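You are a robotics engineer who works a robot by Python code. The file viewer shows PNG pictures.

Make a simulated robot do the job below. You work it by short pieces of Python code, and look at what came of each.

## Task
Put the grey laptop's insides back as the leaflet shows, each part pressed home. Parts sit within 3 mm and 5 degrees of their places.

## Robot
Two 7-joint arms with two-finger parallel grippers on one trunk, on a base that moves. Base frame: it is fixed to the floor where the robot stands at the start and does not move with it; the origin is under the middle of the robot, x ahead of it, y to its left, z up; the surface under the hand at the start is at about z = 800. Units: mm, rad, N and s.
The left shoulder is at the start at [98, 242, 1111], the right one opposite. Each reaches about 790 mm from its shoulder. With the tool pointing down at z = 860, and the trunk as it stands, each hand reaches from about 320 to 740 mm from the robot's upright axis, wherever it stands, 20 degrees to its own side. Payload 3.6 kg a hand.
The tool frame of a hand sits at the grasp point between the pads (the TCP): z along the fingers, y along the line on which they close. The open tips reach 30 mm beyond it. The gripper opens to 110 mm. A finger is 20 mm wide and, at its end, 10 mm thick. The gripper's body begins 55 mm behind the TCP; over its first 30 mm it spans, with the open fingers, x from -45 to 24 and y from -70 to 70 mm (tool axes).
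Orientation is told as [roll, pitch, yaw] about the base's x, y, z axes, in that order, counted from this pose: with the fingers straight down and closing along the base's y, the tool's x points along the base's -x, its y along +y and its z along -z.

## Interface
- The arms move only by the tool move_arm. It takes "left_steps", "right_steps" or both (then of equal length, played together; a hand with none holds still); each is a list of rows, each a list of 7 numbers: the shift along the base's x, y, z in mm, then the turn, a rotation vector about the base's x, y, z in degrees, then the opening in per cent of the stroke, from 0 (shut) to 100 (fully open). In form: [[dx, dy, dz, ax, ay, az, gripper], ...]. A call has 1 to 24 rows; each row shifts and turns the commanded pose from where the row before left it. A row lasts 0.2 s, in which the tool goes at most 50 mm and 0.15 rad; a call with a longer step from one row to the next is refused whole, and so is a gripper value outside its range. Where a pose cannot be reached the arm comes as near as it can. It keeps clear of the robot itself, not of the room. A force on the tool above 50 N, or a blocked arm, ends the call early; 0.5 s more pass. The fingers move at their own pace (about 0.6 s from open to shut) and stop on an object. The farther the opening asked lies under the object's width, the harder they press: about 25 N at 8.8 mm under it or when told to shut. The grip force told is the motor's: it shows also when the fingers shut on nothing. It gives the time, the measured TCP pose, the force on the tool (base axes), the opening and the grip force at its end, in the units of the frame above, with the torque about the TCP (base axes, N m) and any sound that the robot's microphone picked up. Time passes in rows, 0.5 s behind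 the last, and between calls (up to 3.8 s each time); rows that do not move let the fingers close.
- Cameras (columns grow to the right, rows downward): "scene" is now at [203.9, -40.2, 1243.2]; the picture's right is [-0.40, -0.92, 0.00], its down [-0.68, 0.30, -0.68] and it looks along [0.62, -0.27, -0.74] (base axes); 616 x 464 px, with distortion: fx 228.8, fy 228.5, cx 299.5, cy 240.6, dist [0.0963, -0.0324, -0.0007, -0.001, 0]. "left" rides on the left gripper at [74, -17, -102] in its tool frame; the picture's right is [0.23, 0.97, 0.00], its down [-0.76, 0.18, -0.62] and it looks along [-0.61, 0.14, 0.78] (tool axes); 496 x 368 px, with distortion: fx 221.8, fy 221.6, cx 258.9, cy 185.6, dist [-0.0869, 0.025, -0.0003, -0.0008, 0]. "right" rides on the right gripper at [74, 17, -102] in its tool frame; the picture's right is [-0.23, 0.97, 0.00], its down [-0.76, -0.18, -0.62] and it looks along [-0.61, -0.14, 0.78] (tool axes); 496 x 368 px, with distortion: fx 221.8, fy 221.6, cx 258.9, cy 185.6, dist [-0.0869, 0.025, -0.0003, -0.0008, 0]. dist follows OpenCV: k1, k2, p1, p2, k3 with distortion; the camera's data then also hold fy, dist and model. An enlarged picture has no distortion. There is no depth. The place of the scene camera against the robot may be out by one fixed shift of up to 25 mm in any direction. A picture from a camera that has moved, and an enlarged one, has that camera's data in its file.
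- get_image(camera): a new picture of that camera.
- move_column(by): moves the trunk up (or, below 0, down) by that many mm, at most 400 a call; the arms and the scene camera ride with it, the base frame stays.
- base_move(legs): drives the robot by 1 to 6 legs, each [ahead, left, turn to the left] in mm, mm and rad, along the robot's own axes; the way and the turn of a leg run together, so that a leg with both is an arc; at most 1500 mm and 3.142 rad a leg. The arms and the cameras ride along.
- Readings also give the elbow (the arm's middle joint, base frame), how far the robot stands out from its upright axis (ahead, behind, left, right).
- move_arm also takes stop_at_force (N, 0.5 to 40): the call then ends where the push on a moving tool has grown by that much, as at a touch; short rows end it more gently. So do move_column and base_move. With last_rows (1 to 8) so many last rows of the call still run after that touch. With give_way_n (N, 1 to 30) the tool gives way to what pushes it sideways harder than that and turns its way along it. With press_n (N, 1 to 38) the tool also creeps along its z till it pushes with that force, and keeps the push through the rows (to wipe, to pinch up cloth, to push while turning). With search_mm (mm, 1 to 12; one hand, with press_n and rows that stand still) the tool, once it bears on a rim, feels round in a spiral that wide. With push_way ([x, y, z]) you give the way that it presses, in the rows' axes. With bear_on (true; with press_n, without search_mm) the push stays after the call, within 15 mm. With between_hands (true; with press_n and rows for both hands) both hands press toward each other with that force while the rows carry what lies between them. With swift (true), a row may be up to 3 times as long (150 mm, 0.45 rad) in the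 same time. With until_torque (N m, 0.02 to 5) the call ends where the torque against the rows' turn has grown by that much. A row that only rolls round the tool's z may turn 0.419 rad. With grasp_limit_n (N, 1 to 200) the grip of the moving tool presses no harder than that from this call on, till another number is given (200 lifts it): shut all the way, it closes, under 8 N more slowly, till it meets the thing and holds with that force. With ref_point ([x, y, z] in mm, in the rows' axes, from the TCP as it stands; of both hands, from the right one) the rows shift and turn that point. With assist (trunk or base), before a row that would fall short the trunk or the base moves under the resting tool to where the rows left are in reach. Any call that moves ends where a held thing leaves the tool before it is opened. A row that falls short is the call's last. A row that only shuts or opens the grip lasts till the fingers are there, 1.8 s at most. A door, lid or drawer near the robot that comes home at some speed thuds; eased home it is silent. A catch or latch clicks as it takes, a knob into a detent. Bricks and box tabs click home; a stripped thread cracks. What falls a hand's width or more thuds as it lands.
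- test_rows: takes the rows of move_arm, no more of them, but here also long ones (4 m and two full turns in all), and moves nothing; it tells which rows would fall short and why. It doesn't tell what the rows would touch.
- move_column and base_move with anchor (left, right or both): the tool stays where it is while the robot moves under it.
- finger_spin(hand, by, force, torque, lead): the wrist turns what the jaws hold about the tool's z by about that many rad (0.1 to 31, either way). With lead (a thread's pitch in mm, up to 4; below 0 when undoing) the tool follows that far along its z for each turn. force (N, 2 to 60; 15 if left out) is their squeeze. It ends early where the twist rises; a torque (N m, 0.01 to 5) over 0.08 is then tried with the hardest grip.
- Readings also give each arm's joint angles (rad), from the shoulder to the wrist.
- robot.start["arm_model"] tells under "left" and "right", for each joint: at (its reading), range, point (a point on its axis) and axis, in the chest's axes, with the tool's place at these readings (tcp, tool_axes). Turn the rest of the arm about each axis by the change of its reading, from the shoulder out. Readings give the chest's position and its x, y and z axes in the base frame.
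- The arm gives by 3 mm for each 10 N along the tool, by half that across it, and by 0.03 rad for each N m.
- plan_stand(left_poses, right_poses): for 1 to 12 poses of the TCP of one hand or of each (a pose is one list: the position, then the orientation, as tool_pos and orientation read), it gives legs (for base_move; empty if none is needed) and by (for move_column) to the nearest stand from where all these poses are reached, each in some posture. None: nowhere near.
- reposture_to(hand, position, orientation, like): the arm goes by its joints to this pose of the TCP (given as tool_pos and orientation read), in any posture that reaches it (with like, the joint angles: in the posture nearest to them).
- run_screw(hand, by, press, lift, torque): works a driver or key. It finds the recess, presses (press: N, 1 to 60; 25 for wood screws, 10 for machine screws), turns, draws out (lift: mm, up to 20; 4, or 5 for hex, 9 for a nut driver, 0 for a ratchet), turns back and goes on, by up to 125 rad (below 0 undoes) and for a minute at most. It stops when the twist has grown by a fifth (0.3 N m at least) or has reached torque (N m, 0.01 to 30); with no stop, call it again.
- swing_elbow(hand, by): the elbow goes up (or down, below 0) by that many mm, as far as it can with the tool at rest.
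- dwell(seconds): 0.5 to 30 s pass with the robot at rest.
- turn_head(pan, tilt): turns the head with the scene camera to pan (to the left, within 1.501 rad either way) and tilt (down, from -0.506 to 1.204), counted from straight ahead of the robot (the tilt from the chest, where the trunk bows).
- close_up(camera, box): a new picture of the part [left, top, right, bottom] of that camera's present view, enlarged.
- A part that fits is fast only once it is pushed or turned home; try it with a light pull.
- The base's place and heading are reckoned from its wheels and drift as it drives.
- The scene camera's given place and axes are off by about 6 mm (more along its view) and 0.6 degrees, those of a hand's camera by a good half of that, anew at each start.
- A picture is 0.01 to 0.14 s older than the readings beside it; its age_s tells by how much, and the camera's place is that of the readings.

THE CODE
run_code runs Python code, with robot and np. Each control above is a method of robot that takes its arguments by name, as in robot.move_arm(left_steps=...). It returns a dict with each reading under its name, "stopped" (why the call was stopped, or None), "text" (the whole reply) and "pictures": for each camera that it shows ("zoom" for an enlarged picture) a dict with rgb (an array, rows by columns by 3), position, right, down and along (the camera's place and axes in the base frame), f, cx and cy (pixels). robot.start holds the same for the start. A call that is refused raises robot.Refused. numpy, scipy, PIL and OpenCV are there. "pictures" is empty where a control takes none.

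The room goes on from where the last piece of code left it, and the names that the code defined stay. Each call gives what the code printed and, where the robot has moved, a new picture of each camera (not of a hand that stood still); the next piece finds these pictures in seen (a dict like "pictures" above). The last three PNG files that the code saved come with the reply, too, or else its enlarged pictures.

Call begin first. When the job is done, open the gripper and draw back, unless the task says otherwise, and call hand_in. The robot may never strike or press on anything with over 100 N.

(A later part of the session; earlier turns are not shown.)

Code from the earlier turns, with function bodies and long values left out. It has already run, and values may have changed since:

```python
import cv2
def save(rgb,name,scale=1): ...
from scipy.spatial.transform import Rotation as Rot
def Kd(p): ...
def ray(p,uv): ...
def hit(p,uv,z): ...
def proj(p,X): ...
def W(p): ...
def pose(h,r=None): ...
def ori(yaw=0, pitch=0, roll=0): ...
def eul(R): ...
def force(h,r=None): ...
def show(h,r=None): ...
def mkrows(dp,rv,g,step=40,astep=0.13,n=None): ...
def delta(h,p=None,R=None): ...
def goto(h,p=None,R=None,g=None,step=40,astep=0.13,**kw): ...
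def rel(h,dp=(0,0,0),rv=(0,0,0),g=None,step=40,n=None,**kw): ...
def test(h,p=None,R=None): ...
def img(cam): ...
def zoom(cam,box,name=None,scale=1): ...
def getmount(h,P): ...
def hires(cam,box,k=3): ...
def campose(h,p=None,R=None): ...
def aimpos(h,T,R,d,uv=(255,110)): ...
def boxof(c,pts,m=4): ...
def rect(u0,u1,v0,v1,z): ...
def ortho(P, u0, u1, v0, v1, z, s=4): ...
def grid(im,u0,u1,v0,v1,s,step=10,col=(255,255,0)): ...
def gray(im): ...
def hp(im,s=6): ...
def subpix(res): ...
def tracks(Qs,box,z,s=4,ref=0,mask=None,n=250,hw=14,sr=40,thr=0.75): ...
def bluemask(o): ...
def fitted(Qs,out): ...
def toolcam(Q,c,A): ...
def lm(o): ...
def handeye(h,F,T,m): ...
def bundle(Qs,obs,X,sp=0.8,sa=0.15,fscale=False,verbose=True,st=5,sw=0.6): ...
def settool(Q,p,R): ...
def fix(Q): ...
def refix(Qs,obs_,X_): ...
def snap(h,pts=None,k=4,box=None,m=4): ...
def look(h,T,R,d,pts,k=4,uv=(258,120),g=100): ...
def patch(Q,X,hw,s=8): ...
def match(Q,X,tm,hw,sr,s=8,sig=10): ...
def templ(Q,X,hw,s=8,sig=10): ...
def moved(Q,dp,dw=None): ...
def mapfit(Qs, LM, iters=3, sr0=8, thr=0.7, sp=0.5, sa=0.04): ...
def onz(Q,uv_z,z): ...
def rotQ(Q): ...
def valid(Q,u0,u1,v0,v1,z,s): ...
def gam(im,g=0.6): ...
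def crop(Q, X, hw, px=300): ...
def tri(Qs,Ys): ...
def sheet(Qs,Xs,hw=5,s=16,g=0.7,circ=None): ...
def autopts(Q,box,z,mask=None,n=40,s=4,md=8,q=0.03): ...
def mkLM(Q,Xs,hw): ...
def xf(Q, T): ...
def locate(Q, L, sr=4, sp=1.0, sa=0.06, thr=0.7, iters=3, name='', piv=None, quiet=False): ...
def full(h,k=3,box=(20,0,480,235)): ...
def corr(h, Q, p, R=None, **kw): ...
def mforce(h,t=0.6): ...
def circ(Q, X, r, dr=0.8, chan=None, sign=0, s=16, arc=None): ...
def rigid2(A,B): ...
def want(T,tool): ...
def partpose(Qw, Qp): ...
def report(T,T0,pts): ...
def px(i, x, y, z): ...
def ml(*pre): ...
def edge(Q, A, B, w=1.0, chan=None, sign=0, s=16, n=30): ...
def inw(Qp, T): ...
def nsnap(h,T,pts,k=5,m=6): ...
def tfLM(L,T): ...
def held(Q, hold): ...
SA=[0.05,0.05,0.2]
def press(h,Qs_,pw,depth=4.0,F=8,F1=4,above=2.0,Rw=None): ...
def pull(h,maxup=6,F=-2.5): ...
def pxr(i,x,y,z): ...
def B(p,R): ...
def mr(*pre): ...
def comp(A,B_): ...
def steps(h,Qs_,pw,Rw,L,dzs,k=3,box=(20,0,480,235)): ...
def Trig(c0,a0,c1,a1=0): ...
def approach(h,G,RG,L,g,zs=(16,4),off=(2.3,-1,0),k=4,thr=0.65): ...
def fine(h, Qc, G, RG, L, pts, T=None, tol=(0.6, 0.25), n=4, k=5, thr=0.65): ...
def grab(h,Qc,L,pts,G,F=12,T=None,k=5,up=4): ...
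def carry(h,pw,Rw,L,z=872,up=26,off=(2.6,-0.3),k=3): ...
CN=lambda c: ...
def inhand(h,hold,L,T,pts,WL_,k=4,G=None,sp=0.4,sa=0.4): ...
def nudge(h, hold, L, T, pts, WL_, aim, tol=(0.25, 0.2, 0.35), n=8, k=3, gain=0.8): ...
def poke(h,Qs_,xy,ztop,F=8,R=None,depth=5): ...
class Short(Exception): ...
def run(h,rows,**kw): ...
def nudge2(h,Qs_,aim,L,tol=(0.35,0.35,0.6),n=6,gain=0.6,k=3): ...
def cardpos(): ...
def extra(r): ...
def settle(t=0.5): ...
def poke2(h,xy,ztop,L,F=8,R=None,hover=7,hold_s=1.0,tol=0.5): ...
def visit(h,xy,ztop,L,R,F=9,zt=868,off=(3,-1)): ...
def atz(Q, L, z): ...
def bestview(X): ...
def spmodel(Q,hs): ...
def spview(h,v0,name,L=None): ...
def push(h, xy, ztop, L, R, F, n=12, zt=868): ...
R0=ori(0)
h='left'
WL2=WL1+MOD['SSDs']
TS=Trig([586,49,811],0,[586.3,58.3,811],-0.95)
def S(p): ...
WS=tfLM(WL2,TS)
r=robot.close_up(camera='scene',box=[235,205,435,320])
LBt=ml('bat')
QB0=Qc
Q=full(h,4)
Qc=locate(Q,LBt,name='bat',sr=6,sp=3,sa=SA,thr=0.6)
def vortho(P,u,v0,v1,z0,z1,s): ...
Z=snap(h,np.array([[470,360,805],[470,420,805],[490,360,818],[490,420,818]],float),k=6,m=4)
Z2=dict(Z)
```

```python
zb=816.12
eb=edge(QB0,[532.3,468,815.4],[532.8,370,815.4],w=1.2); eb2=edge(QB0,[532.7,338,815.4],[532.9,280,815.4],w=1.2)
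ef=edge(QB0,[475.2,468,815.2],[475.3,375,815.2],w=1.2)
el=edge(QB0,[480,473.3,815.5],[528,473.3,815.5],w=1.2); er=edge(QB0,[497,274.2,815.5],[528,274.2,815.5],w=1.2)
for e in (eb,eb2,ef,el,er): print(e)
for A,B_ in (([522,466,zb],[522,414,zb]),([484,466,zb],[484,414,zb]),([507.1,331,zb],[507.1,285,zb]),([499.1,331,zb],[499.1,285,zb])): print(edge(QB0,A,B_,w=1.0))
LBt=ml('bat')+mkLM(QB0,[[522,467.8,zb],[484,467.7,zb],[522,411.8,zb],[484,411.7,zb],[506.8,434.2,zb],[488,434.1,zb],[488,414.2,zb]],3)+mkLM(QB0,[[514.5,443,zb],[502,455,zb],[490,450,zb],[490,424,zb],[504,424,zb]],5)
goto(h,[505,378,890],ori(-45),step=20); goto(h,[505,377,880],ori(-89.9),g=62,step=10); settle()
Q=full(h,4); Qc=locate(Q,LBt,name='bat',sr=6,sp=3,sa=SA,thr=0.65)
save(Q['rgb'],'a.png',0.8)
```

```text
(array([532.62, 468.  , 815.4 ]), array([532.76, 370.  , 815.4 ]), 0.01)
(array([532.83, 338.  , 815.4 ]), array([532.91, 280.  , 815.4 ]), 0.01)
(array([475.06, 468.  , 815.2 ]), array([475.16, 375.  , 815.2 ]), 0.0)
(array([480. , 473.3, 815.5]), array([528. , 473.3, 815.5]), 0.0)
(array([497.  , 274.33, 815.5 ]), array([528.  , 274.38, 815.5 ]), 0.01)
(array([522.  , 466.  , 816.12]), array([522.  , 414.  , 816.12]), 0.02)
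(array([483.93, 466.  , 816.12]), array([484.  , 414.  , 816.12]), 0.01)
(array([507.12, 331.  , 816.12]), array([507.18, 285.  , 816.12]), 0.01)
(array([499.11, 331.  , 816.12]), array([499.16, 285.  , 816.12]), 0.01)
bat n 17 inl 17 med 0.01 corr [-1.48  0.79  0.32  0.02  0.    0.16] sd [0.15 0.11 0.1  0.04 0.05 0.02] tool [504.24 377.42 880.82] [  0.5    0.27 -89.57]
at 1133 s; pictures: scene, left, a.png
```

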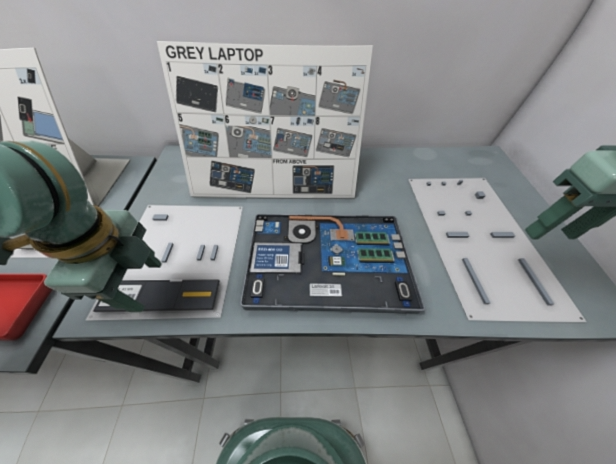

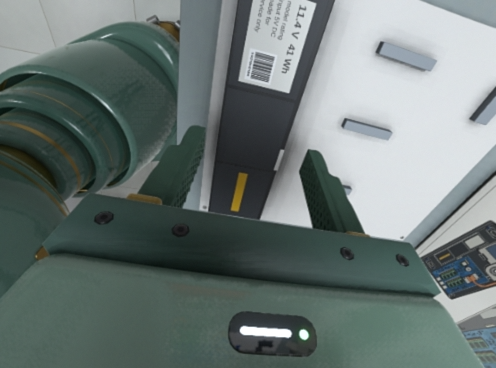

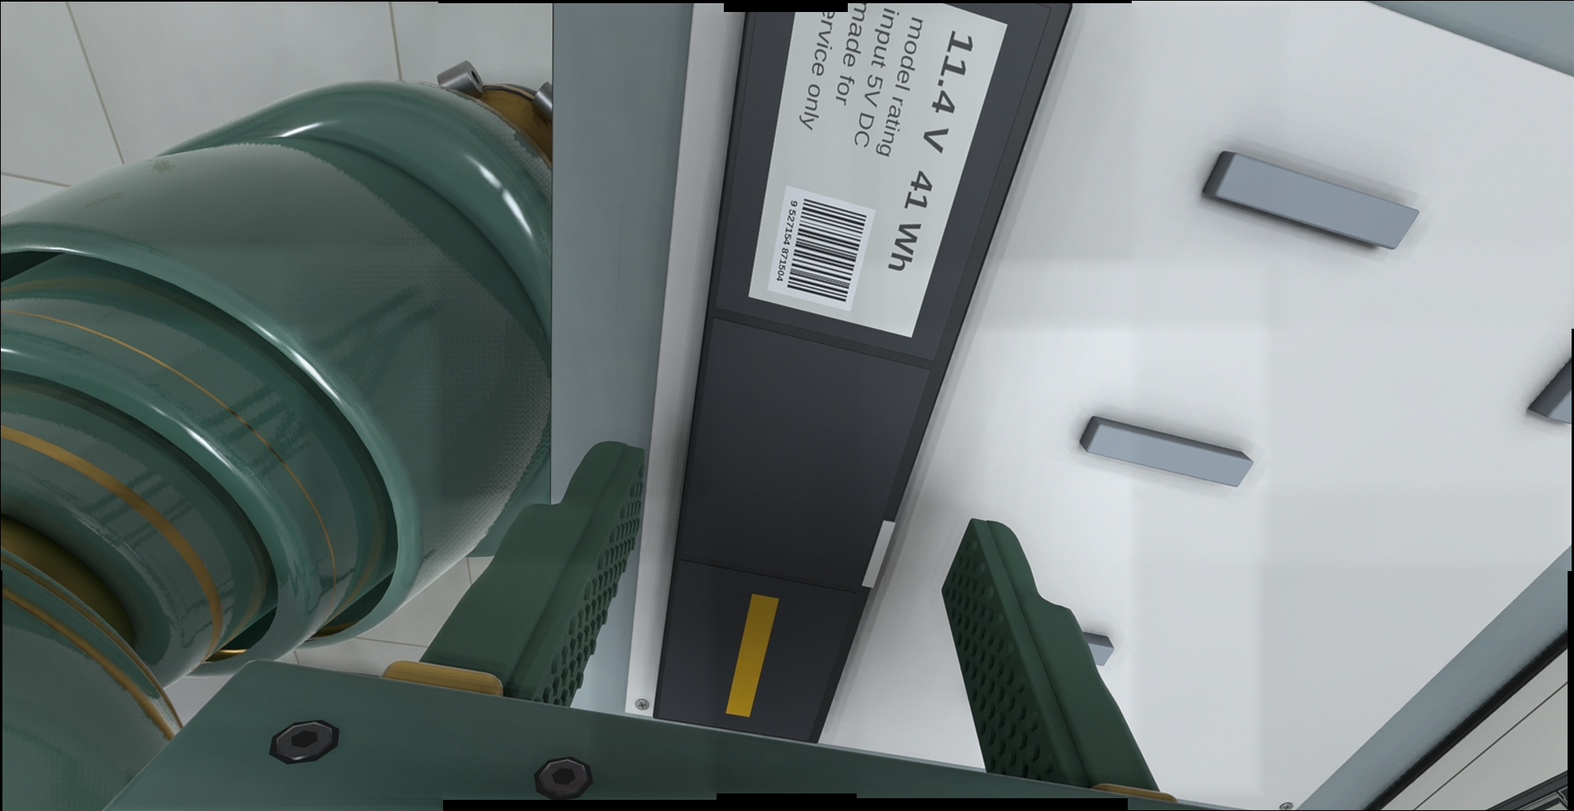

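```python
CBt=np.array([503.96,373.83,zb]); aBt=0.07
GB=np.array([503.96,377.8,842.6]); RB_=ori(-90+aBt)
for dz in (14,6,2,0):
    r=corr(h,Qc,GB+[0,0,dz],RB_,step=6 if dz>10 else 2 if dz>5 else 0.8,**({} if dz>10 else dict(stop_at_force=3))); settle()
    Q=full(h,3); Qc=locate(Q,LBt,name='bat',sr=6,sp=3,sa=SA,thr=0.65)
    assert not r['stopped']
Qc=nudge2(h,Qc,GB,LBt,tol=(0.6,0.9,0.3),n=4)
ptsT=np.array([CBt+[a,b,-7] for a in(-29,29) for b in(-100,100)])
r=rel(h,g=0,n=8,grasp_limit_n=25); print(mforce(h)); show(h)
Q=full(h,4); Qp=locate(Q,LBt,name='closed',sr=6,sp=3,sa=[0.1,0.1,1],thr=0.6,piv=GB-[0,0,30]); holdT=Qp['tool']
r=rel(h,[0,0,3.5],n=6); print(mforce(h,1.5)); show(h)
Q=full(h,4); Qp=locate(held(Q,holdT),LBt,name='lifted',thr=0.6,sp=0.5,sa=0.7,sr=4,piv=GB-[0,0,30])
save(Q['rgb'],'a.png',0.8)
```

```text
corr [ -0.28   0.38 -24.22] [-0.27  0.5  -0.36]
bat n 16 inl 16 med 0.02 corr [-1.39  0.3  -0.43 -0.01 -0.    0.19] sd [0.13 0.11 0.09 0.04 0.05 0.03] tool [504.16 378.11 857.22] [ -0.16  -0.19 -90.07]
corr [-0.2  -0.31 -8.62] [ 0.19 -0.16  0.14]
bat n 16 inl 16 med 0.02 corr [-1.23  0.35  0.68 -0.01 -0.    0.16] sd [0.12 0.11 0.1  0.05 0.05 0.03] tool [503.81 377.71 848.1 ] [ -0.16  -0.17 -90.06]
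corr [ 0.15  0.09 -3.5 ] [ 0.17 -0.16  0.13]
bat n 16 inl 16 med 0.02 corr [-1.84  0.83 -0.06 -0.01 -0.    0.21] sd [0.12 0.11 0.1  0.05 0.05 0.04] tool [504.27 377.37 844.46] [ -0.13   0.45 -89.56]
corr [-0.31  0.43 -1.86] [-0.45 -0.13 -0.37]
bat n 16 inl 16 med 0.02 corr [-1.52  0.87  0.31 -0.01 -0.    0.16] sd [0.12 0.1  0.09 0.04 0.05 0.03] tool [503.37 378.45 843.17] [  0.28  -0.19 -90.07]
  to go [ 0.59 -0.65 -0.57]
  to go [ 0.13 -0.62 -0.14]
[-0.25 -0.18 -0.06]
left pos [507.27 378.16 842.4 ] rpy [  0.11  -0.17 -90.22] F [-0.13  0.05 -0.1 ] T [ 0.   -0.03  0.03] open 57.8 grip 25.0 elb [ 395.  635. 1109.] stop None
closed n 16 inl 16 med 0.01 corr [-2.78  0.6  -0.02 -0.02 -0.    0.15] sd [0.03 0.02 0.07 0.06 0.09 0.03] tool [504.09 378.3  842.17] [  0.19  -0.2  -90.08]
[ 0.12 -0.03 -2.15]
left pos [506.03 376.51 846.  ] rpy [  0.11  -0.17 -90.22] F [-1.5   0.42 -2.6 ] T [ 0.02  0.01 -0.03] open 57.8 grip 24.7 elb [ 396.  635. 1110.] stop None
lifted n 16 inl 16 med 0.02 corr [-0.   -0.   -0.01 -0.01  0.07 -0.  ] sd [0.03 0.02 0.07 0.08 0.26 0.03] tool [504.13 378.31 842.16] [  0.12  -0.21 -90.08]
at 1147 s; pictures: scene, left, a.png
```

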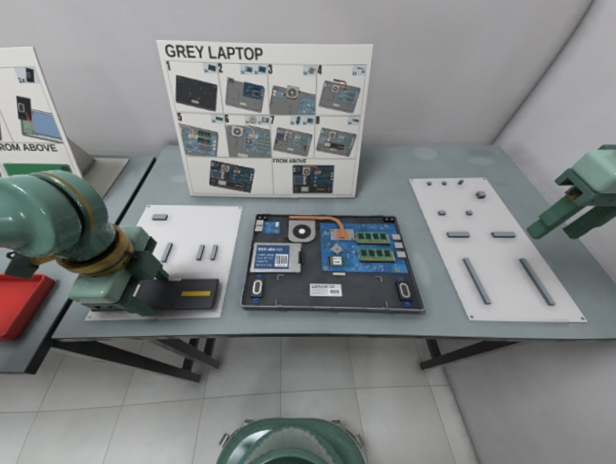

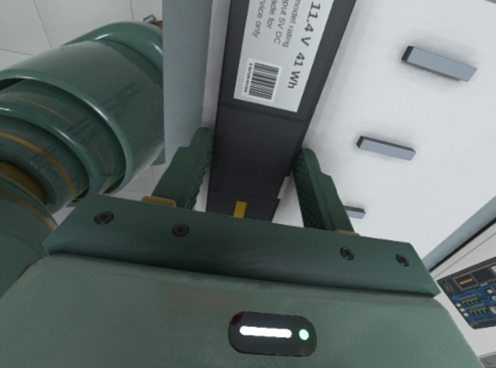

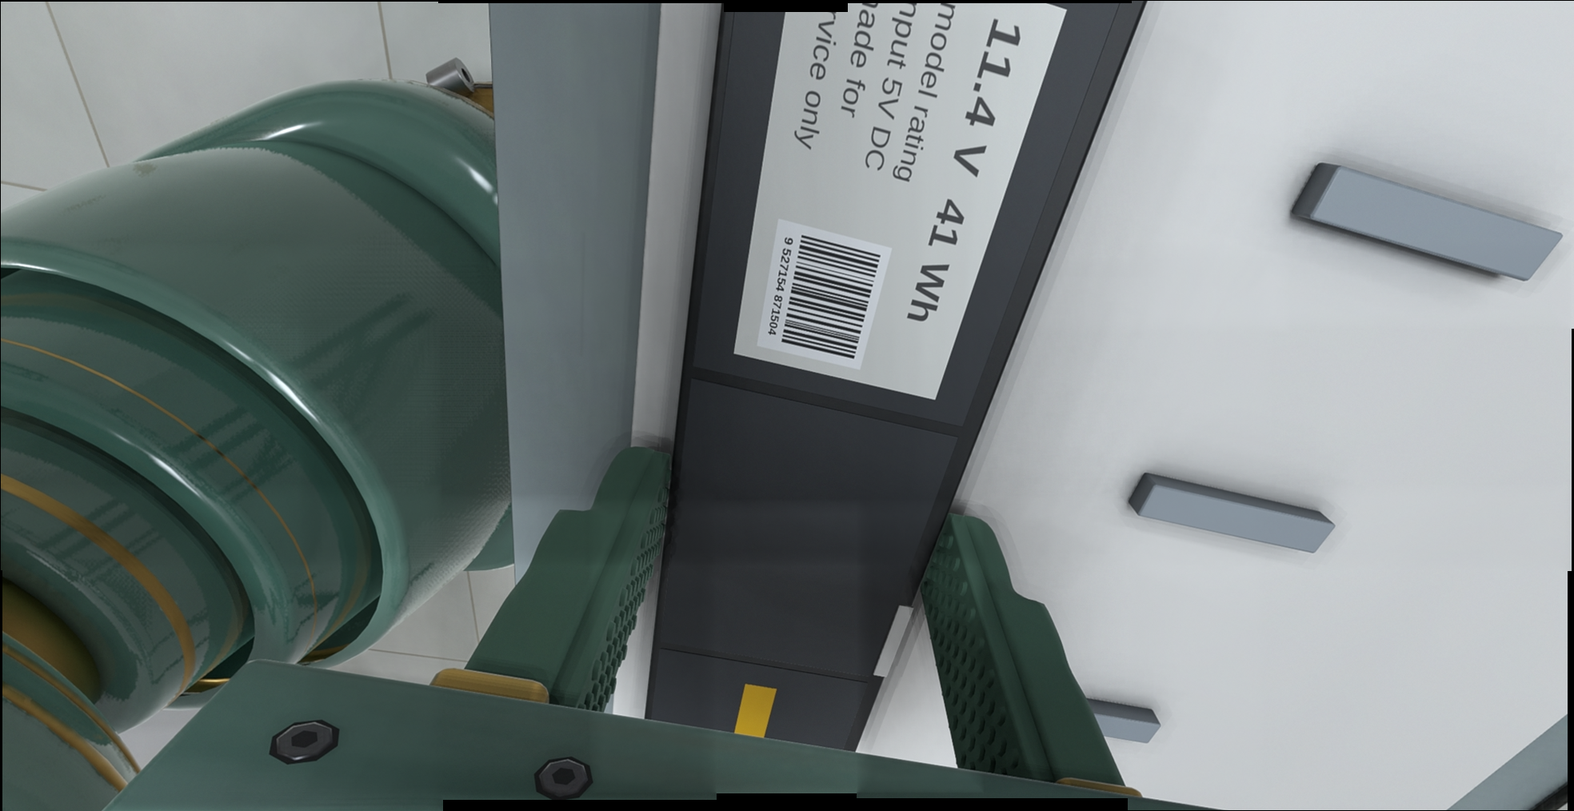

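```python
seat=S([510.45,48.95,818.5]); TBT=Trig(CBt,aBt,seat,-0.95)
piv=S([539.45,48.95,811.5]); Rt=Rot.from_rotvec(np.radians(4.5)*(TS[0]@np.array([0,1,0.]))).as_matrix()
TBR=(Rt@TBT[0], Rt@(TBT[1]-piv)+piv+np.array([0,0,1.3]))
pw,Rw=want(TBR,holdT); pw0,Rw0=want(TBT,holdT); print(pw,eul(Rw),pw0)
print('corners',np.array([TBR[0]@p+TBR[1] for p in ptsT]))
print('tips',[ (pw+Rw@np.array([0,y,30])).round(2) for y in (-41,-29,29,41)])
rel(h,[0,0,34],step=4); settle()
Q=full(h,3); Qp=locate(held(Q,holdT),LBt,name='in hand',thr=0.6,sp=0.5,sa=0.7,sr=4,piv=GB-[0,0,30])
goto(h,[pw[0]+1,pw[1]-0.5,880],Rw0,step=10); settle(); goto(h,[pw[0]+1,pw[1]-0.5,875],Rw,astep=0.02); settle(); show(h)
Q=full(h,4); Qs_=locate(Q,WS,name='SH',sa=SA,sp=3,sr=6)
Qp=locate(held(Q,holdT),LBt,name='in hand',thr=0.6,sp=0.5,sa=0.7,sr=4,piv=GB-[0,0,30])
save(Q['rgb'],'a.png',0.8)
```

```text
[513.65  63.93 848.01] [ -4.31  -0.21 -91.09] [510.97  63.97 844.55]
corners [[480.16 -39.97 817.36]
 [483.72 160.   817.34]
 [537.98 -41.   812.81]
 [541.53 158.97 812.79]]
tips [array([470.52,  64.65, 821.18]), array([482.49,  64.42, 820.27]), array([540.31,  63.31, 815.91]), array([552.27,  63.08, 815.01])]
in hand n 15 inl 15 med 0.01 corr [ 0.05 -0.02  0.03 -0.05 -0.21  0.01] sd [0.04 0.02 0.07 0.08 0.28 0.03] tool [504.03 378.31 842.19] [  0.4   -0.24 -90.07]
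left pos [515.31  64.22 875.  ] rpy [ -4.24  -0.29 -91.59] F [-0.42 -0.29 -2.3 ] T [-0.02 -0.01 -0.03] open 57.8 grip 24.9 elb [ 526.  348. 1125.] stop None
SH n 29 inl 27 med 0.08 corr [-0.69 -0.07  0.35  0.06 -0.01  0.04] sd [0.1  0.1  0.1  0.03 0.04 0.02] tool [514.02  64.21 874.5 ] [ -4.21  -0.26 -91.57]
in hand n 16 inl 16 med 0.02 corr [-0.   -0.01 -0.01 -0.01  0.1   0.01] sd [0.03 0.02 0.07 0.07 0.24 0.03] tool [504.14 378.3  842.15] [  0.09  -0.21 -90.08]
at 1159 s; pictures: scene, left, a.png
```

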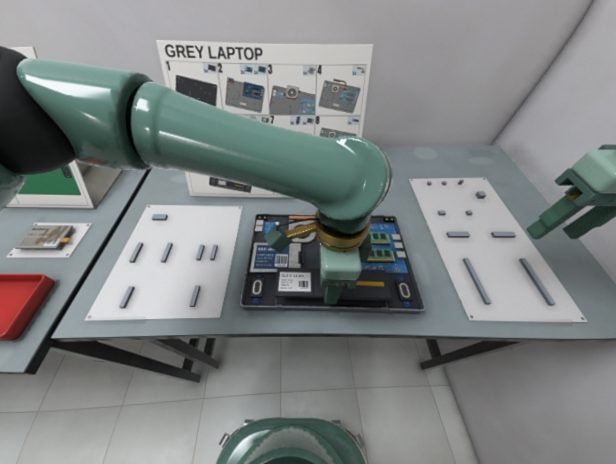

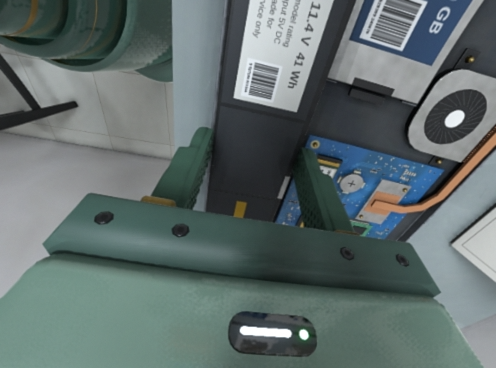

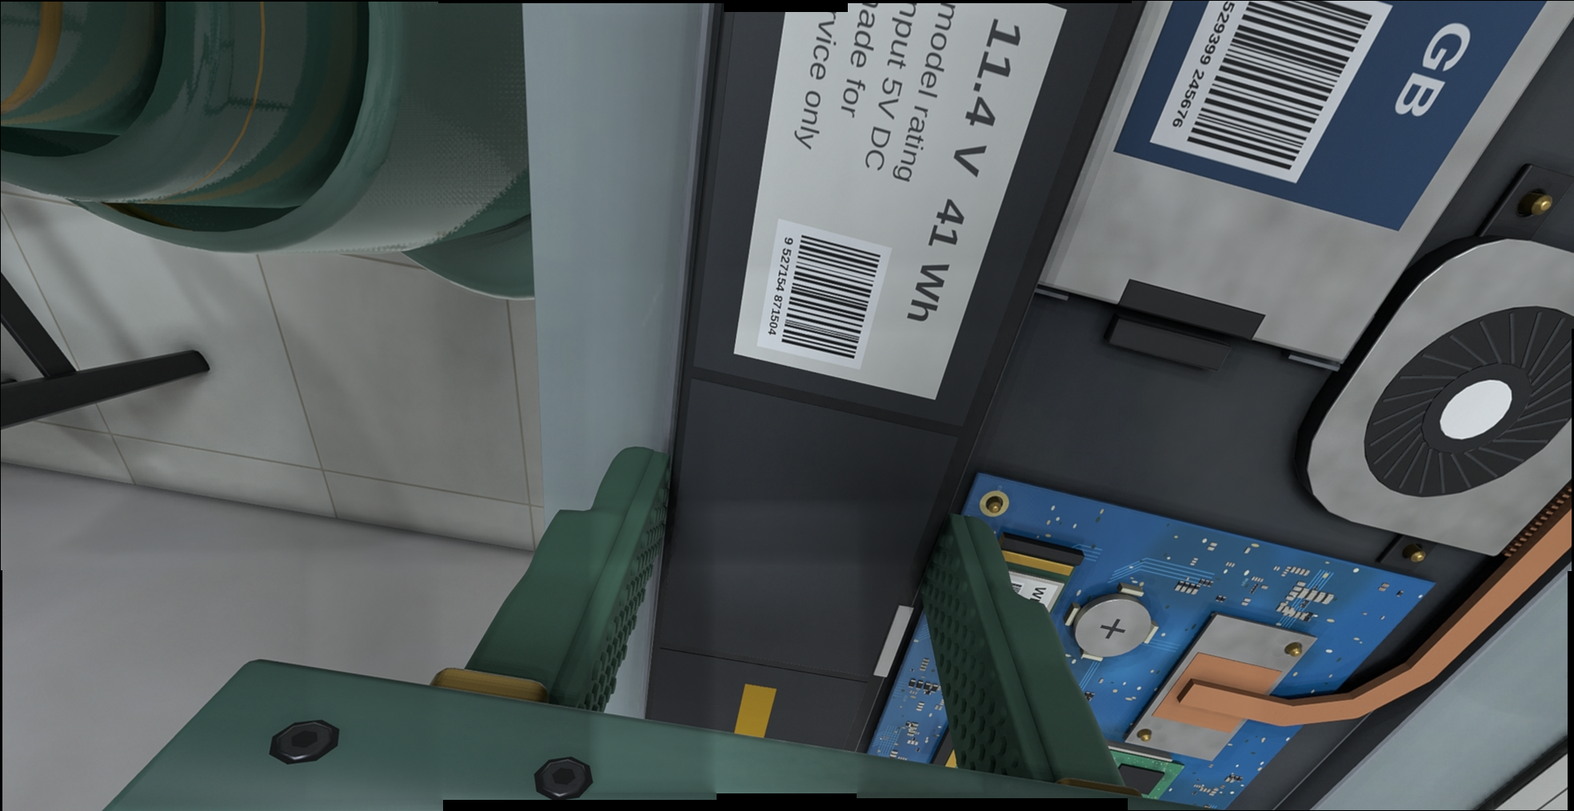

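```python
Q,Qs_=steps(h,Qs_,pw,Rw,WS,(10,4))
def align(h,Qs_,aim,Rw,L,tol=(0.25,0.3,0.6),atol=(0.3,0.5,0.14),n=8,gain=0.6):
    for i in range(n):
        d=np.array(aim)-Qs_['tool'][0]; rv=np.degrees(Rot.from_matrix(Rw@Qs_['tool'][1].T).as_rotvec()); print('  to go',d,rv)
        if (np.abs(d)<tol).all() and (np.abs(rv)<atol).all(): break
        rel(h,np.where(np.abs(d)<np.array(tol)*0.6,0,d)*gain,np.where(np.abs(rv)<np.array(atol),0,rv)*gain,n=2); settle()
        Q=full(h,3); Qs_=locate(Q,L,sa=SA,sp=3,sr=5,quiet=True)
    return Qs_
Qs_=align(h,Qs_,pw+[0,0,4],Rw,WS)
Q,Qs_,Qp,Tp=inhand(h,holdT,LBt,TBR,ptsT,WS)
save(Q['rgb'],'a.png',0.8)
```

```text
corr [ -0.36  -0.29 -16.49] [0.05 0.1  0.48]
SH n 23 inl 19 med 0.10 corr [-0.99  0.52  0.74  0.03 -0.01  0.01] sd [0.1  0.11 0.11 0.04 0.04 0.02] tool [513.4   63.68 858.84] [ -4.27  -0.29 -91.08]
   err [-0.25 -0.25 10.83]
corr [ 0.25  0.25 -6.83] [ 0.09  0.04 -0.01]
SH n 21 inl 18 med 0.12 corr [-0.71  1.08 -1.34  0.05 -0.06  0.03] sd [0.09 0.11 0.1  0.03 0.04 0.02] tool [513.38  63.88 851.37] [ -4.3   -0.27 -91.07]
   err [-0.27 -0.04  3.36]
  to go [0.27 0.04 0.64] [ 0.06  0.01 -0.02]
  to go [0.19 0.02 0.61] [ 0.05  0.01 -0.03]
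  to go [-0.36 -0.86 -0.25] [ 0.06  0.03 -0.03]
  to go [0.24 0.42 0.01] [ 0.03  0.06 -0.01]
  to go [ 0.17  0.36 -0.03] [ 0.03  0.06 -0.02]
  to go [-0.39 -0.5   0.23] [ 0.06  0.09 -0.01]
  to go [ 0.16 -0.28  0.37] [0.04 0.1  0.  ]
SH n 21 inl 19 med 0.15 corr [-0.5   0.18  0.24  0.05 -0.04 -0.02] sd [0.08 0.1  0.1  0.03 0.03 0.02] tool [513.46  64.23 851.64] [ -4.21  -0.24 -91.09]
part n 16 inl 16 med 0.02 corr [-0.   -0.01 -0.01 -0.02  0.02  0.01] sd [0.04 0.02 0.07 0.07 0.24 0.03] tool [504.1  378.3  842.16] [  0.17  -0.21 -90.08]
  off [[-0.16, 0.3, 3.61], [-0.12, 0.3, 3.54], [-0.15, 0.29, 3.73], [-0.11, 0.29, 3.66]] rot [-0.02 -0.12 -0.01]
at 1169 s; pictures: scene, left, a.png
```

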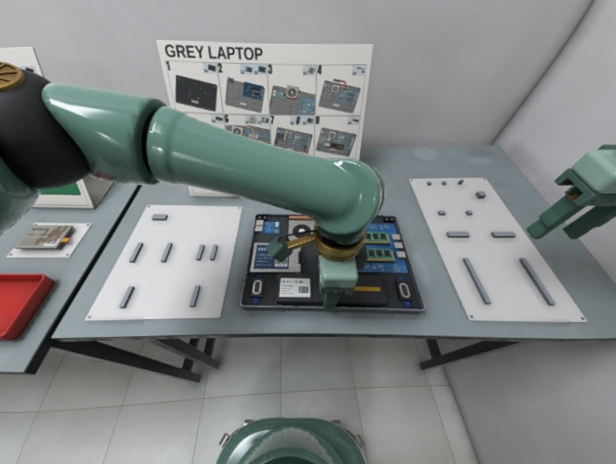

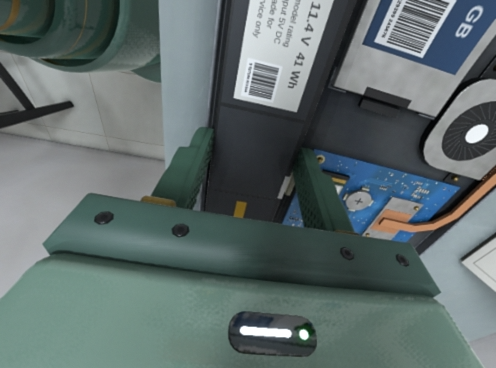

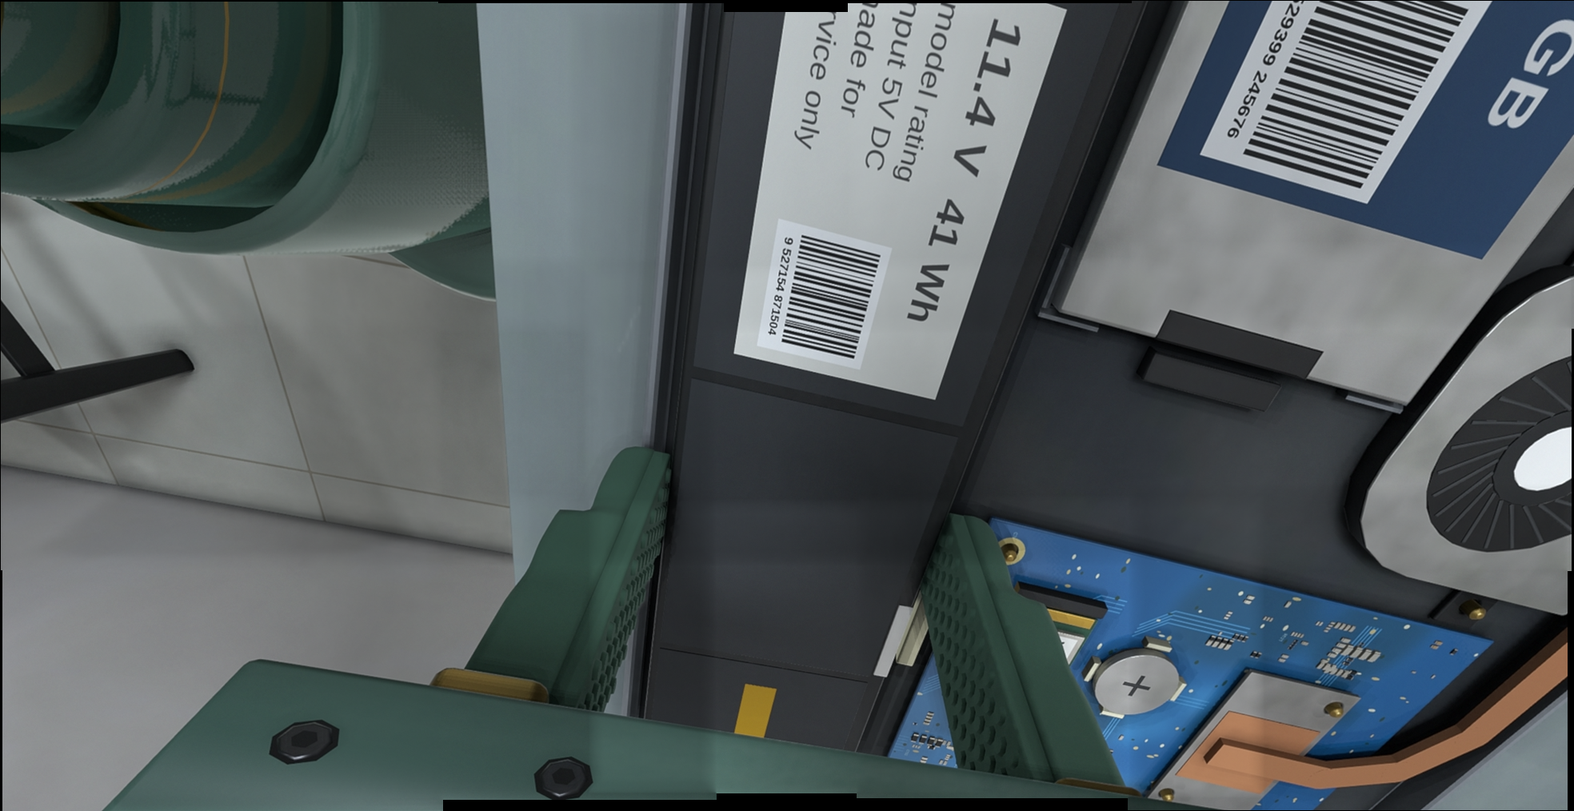

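```python
r=rel(h,[0.05,-0.15,-3.6],n=14,stop_at_force=2.5); print(mforce(h)); show(h)
Q,Qs_,Qp,Tp=inhand(h,holdT,LBt,TBR,ptsT,WS)
r=robot.close_up(camera='scene',box=[255,262,415,318]); save(r['pictures']['zoom']['rgb'],'b.png',2)
save(Q['rgb'],'a.png',0.8)
```

```text
[ 0.16  0.09 -1.31]
left pos [514.91  63.17 849.2 ] rpy [ -4.41   0.11 -90.62] F [-0.61 -0.6  -1.7 ] T [ 0.    0.07 -0.03] open 57.8 grip 25.2 elb [ 526.  344. 1111.] stop None
SH n 20 inl 17 med 0.15 corr [-0.87  0.34 -0.4   0.08 -0.04 -0.05] sd [0.08 0.1  0.09 0.03 0.03 0.02] tool [513.16  63.62 848.3 ] [ -4.29   0.17 -90.68]
part n 16 inl 16 med 0.02 corr [ 0.   -0.01 -0.   -0.1  -0.    0.01] sd [0.03 0.02 0.07 0.07 0.23 0.03] tool [504.1  378.34 842.16] [  0.19  -0.29 -90.07]
  off [[0.23, -0.31, -0.58], [-1.14, -0.3, 1.08], [0.23, 0.12, -0.57], [-1.13, 0.13, 1.1]] rot [ 0.48 -0.02  0.39]
at 1173 s; pictures: scene, left, b.png, a.png
```

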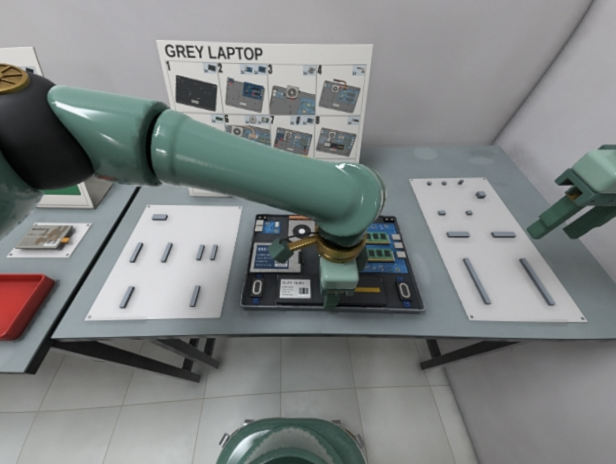

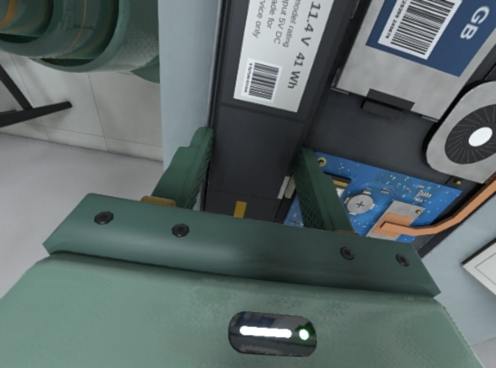

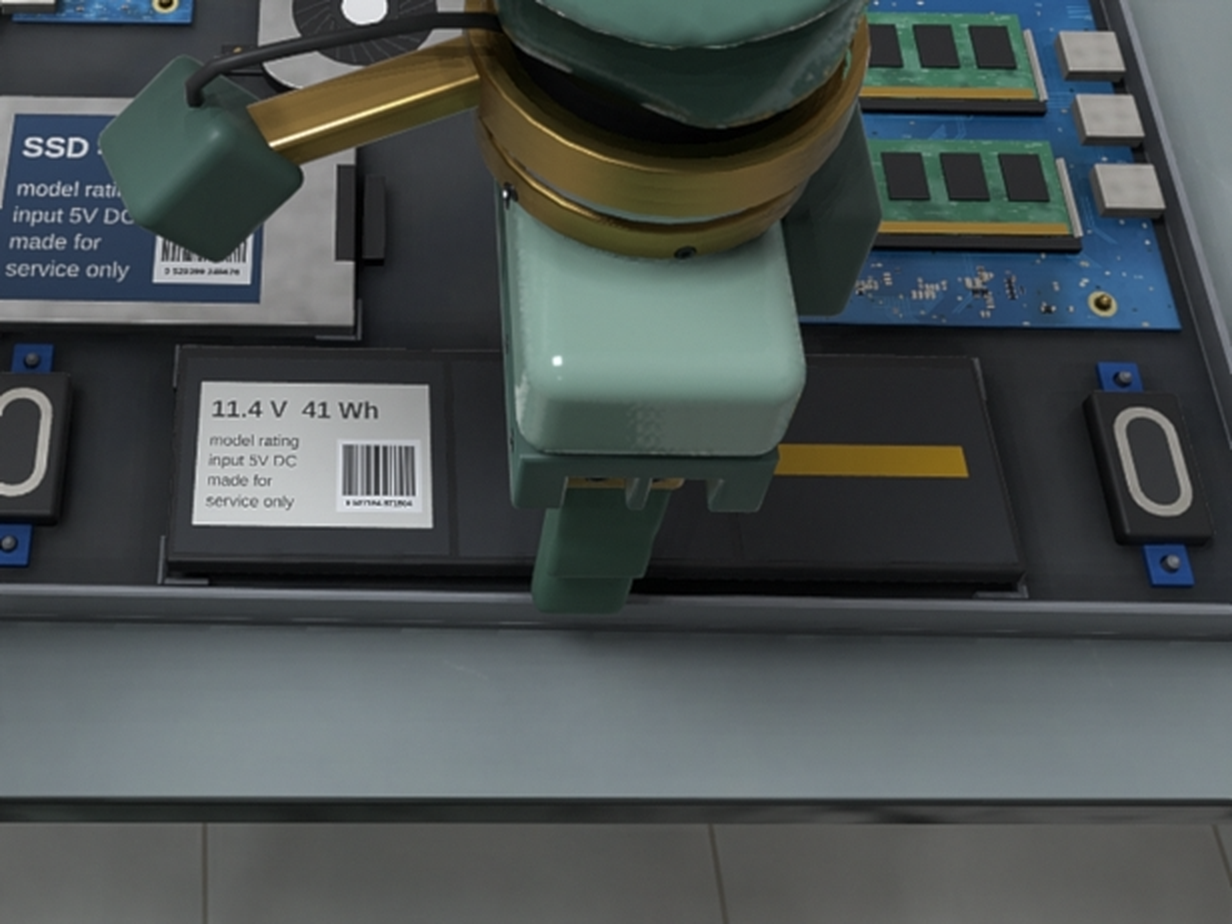

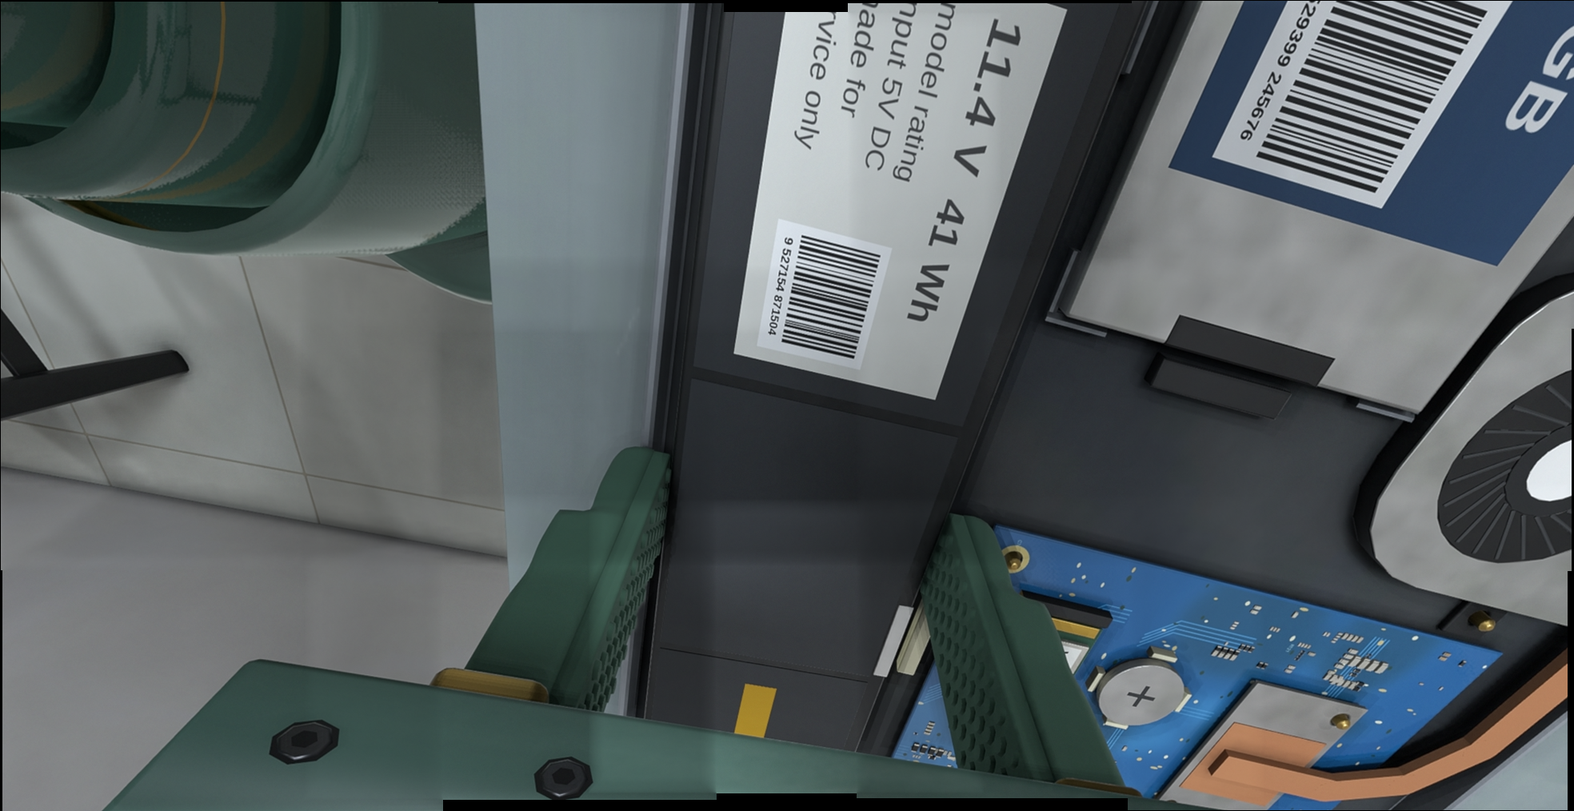

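```python
rel(h,[0.15,-0.35,0],[0,0,-0.15],n=3); print(mforce(h,1.0)); show(h)
Q,Qs_,Qp,Tp=inhand(h,holdT,LBt,TBR,ptsT,WS)
r=robot.close_up(camera='scene',box=[268,268,308,302]); save(r['pictures']['zoom']['rgb'],'a.png',2)
r=robot.close_up(camera='scene',box=[362,272,402,306]); save(r['pictures']['zoom']['rgb'],'b.png',2)
```

```text
[-0.69  0.23 -1.56]
left pos [515.08  63.03 849.1 ] rpy [ -4.41   0.11 -90.73] F [ 0.04  0.89 -1.7 ] T [ 0.    0.02 -0.1 ] open 57.8 grip 25.3 elb [ 526.  344. 1110.] stop None
SH n 21 inl 18 med 0.16 corr [-0.82  0.3  -0.37  0.09 -0.03 -0.06] sd [0.08 0.1  0.09 0.03 0.03 0.02] tool [513.36  63.46 848.21] [ -4.33   0.19 -90.8 ]
part n 16 inl 16 med 0.01 corr [ 0.01 -0.01  0.   -0.1  -0.02  0.01] sd [0.03 0.02 0.07 0.07 0.24 0.03] tool [504.09 378.34 842.17] [  0.21  -0.29 -90.07]
  off [[0.19, -0.4, -0.67], [-0.77, -0.39, 1.05], [0.19, -0.08, -0.71], [-0.77, -0.08, 1.01]] rot [0.49 0.03 0.27]
at 1175 s; pictures: scene, a.png, b.png
```

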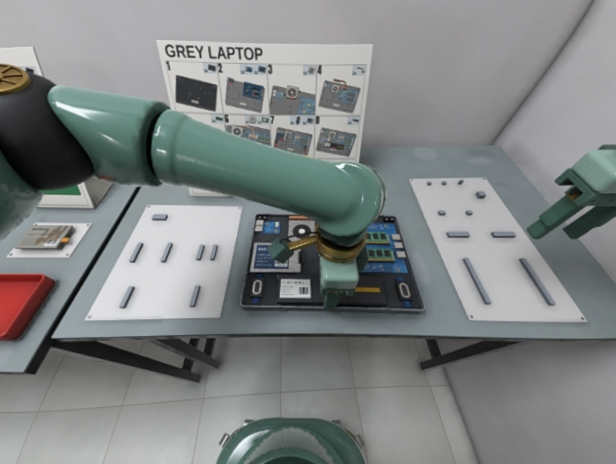

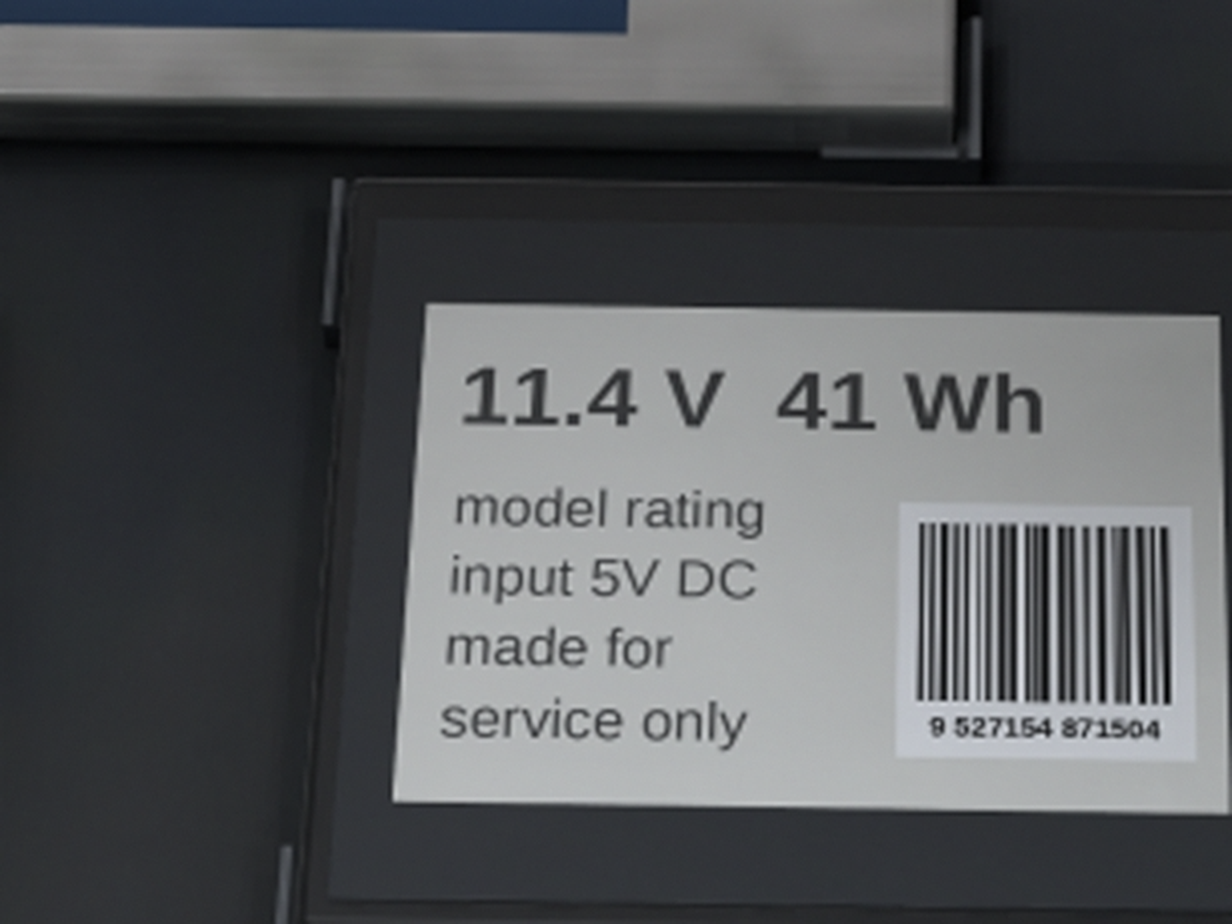

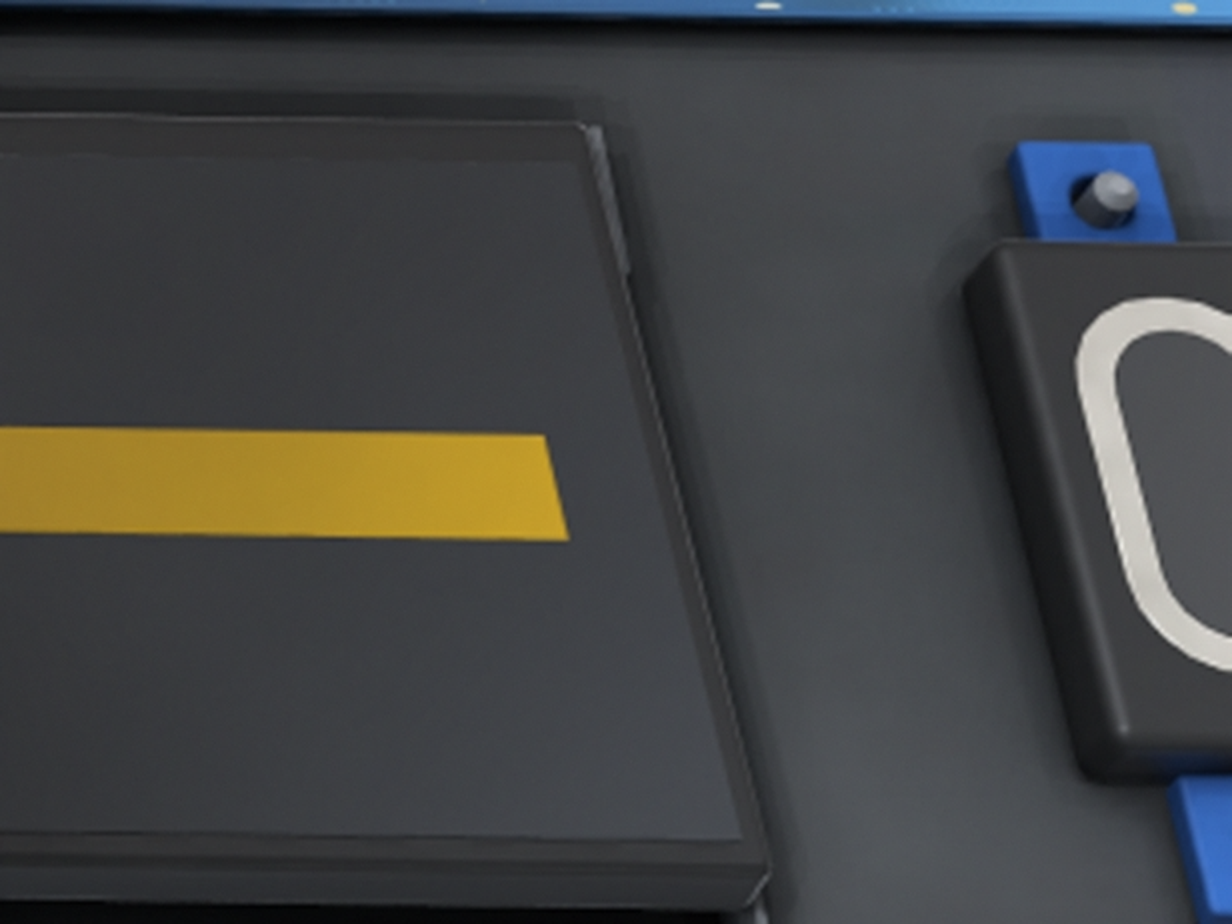

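```python
for i in range(4):
    rel(h,[0.0,0.03,0],[-0.1,0,-0.13],n=2); f=mforce(h,1.0); print(f); show(h)
    Q,Qs_,Qp,Tp=inhand(h,holdT,LBt,TBR,ptsT,WS)
    a=np.degrees(Rot.from_matrix(Tp[0]@TBR[0].T).as_rotvec())
    if a[2]<0.1: break
save(Q['rgb'],'a.png',0.8)
```

```text
[-0.92  0.09 -2.08]
left pos [515.12  62.93 849.1 ] rpy [ -4.41   0.11 -90.73] F [-0.74 -0.55 -2.1 ] T [ 0.03  0.06 -0.09] open 57.8 grip 25.1 elb [ 526.  344. 1110.] stop None
SH n 21 inl 17 med 0.16 corr [-1.18  0.61  0.18  0.08 -0.03 -0.04] sd [0.08 0.1  0.09 0.03 0.03 0.02] tool [513.37  63.45 848.2 ] [ -4.32   0.2  -90.81]
part n 16 inl 16 med 0.01 corr [ 0.01 -0.01 -0.   -0.1  -0.03  0.01] sd [0.03 0.02 0.07 0.07 0.24 0.03] tool [504.09 378.34 842.17] [  0.22  -0.29 -90.07]
  off [[0.18, -0.4, -0.7], [-0.73, -0.39, 1.04], [0.18, -0.1, -0.74], [-0.73, -0.09, 1.0]] rot [0.5  0.03 0.26]
[-0.71  0.23 -1.87]
left pos [515.4   63.06 849.1 ] rpy [ -4.35  -0.29 -90.85] F [-0.44  0.24 -1.1 ] T [ 0.05  0.01 -0.04] open 57.8 grip 24.5 elb [ 527.  343. 1106.] stop None
SH n 19 inl 16 med 0.15 corr [-0.94  0.49 -0.94  0.06 -0.01 -0.09] sd [0.09 0.11 0.12 0.04 0.04 0.02] tool [513.65  63.52 848.06] [ -4.35  -0.26 -90.94]
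part n 16 inl 16 med 0.01 corr [ 0.01 -0.01  0.   -0.1  -0.07  0.01] sd [0.04 0.02 0.07 0.07 0.24 0.03] tool [504.07 378.34 842.17] [  0.25  -0.29 -90.07]
  off [[0.2, -0.5, 0.03], [-0.26, -0.49, 0.17], [0.19, -0.37, -0.08], [-0.26, -0.36, 0.06]] rot [0.04 0.11 0.13]
[-1.46  0.79 -1.67]
left pos [515.57  62.92 849.  ] rpy [ -4.47  -0.29 -91.13] F [-2.64  1.01 -2.  ] T [0.05 0.04 0.17] open 57.8 grip 24.7 elb [ 527.  344. 1110.] stop None
SH n 20 inl 17 med 0.16 corr [-1.4   0.37 -0.27  0.05 -0.01 -0.03] sd [0.08 0.11 0.1  0.04 0.03 0.02] tool [513.85  63.38 848.06] [ -4.5   -0.19 -91.13]
part n 16 inl 16 med 0.01 corr [ 0.01 -0.01  0.   -0.1  -0.06  0.01] sd [0.04 0.02 0.07 0.07 0.24 0.03] tool [504.08 378.34 842.17] [  0.25  -0.3  -90.07]
  off [[-0.04, -0.48, -0.04], [0.2, -0.49, 0.39], [-0.06, -0.54, -0.29], [0.18, -0.54, 0.14]] rot [ 0.13  0.24 -0.07]
at 1179 s; pictures: scene, a.png
```

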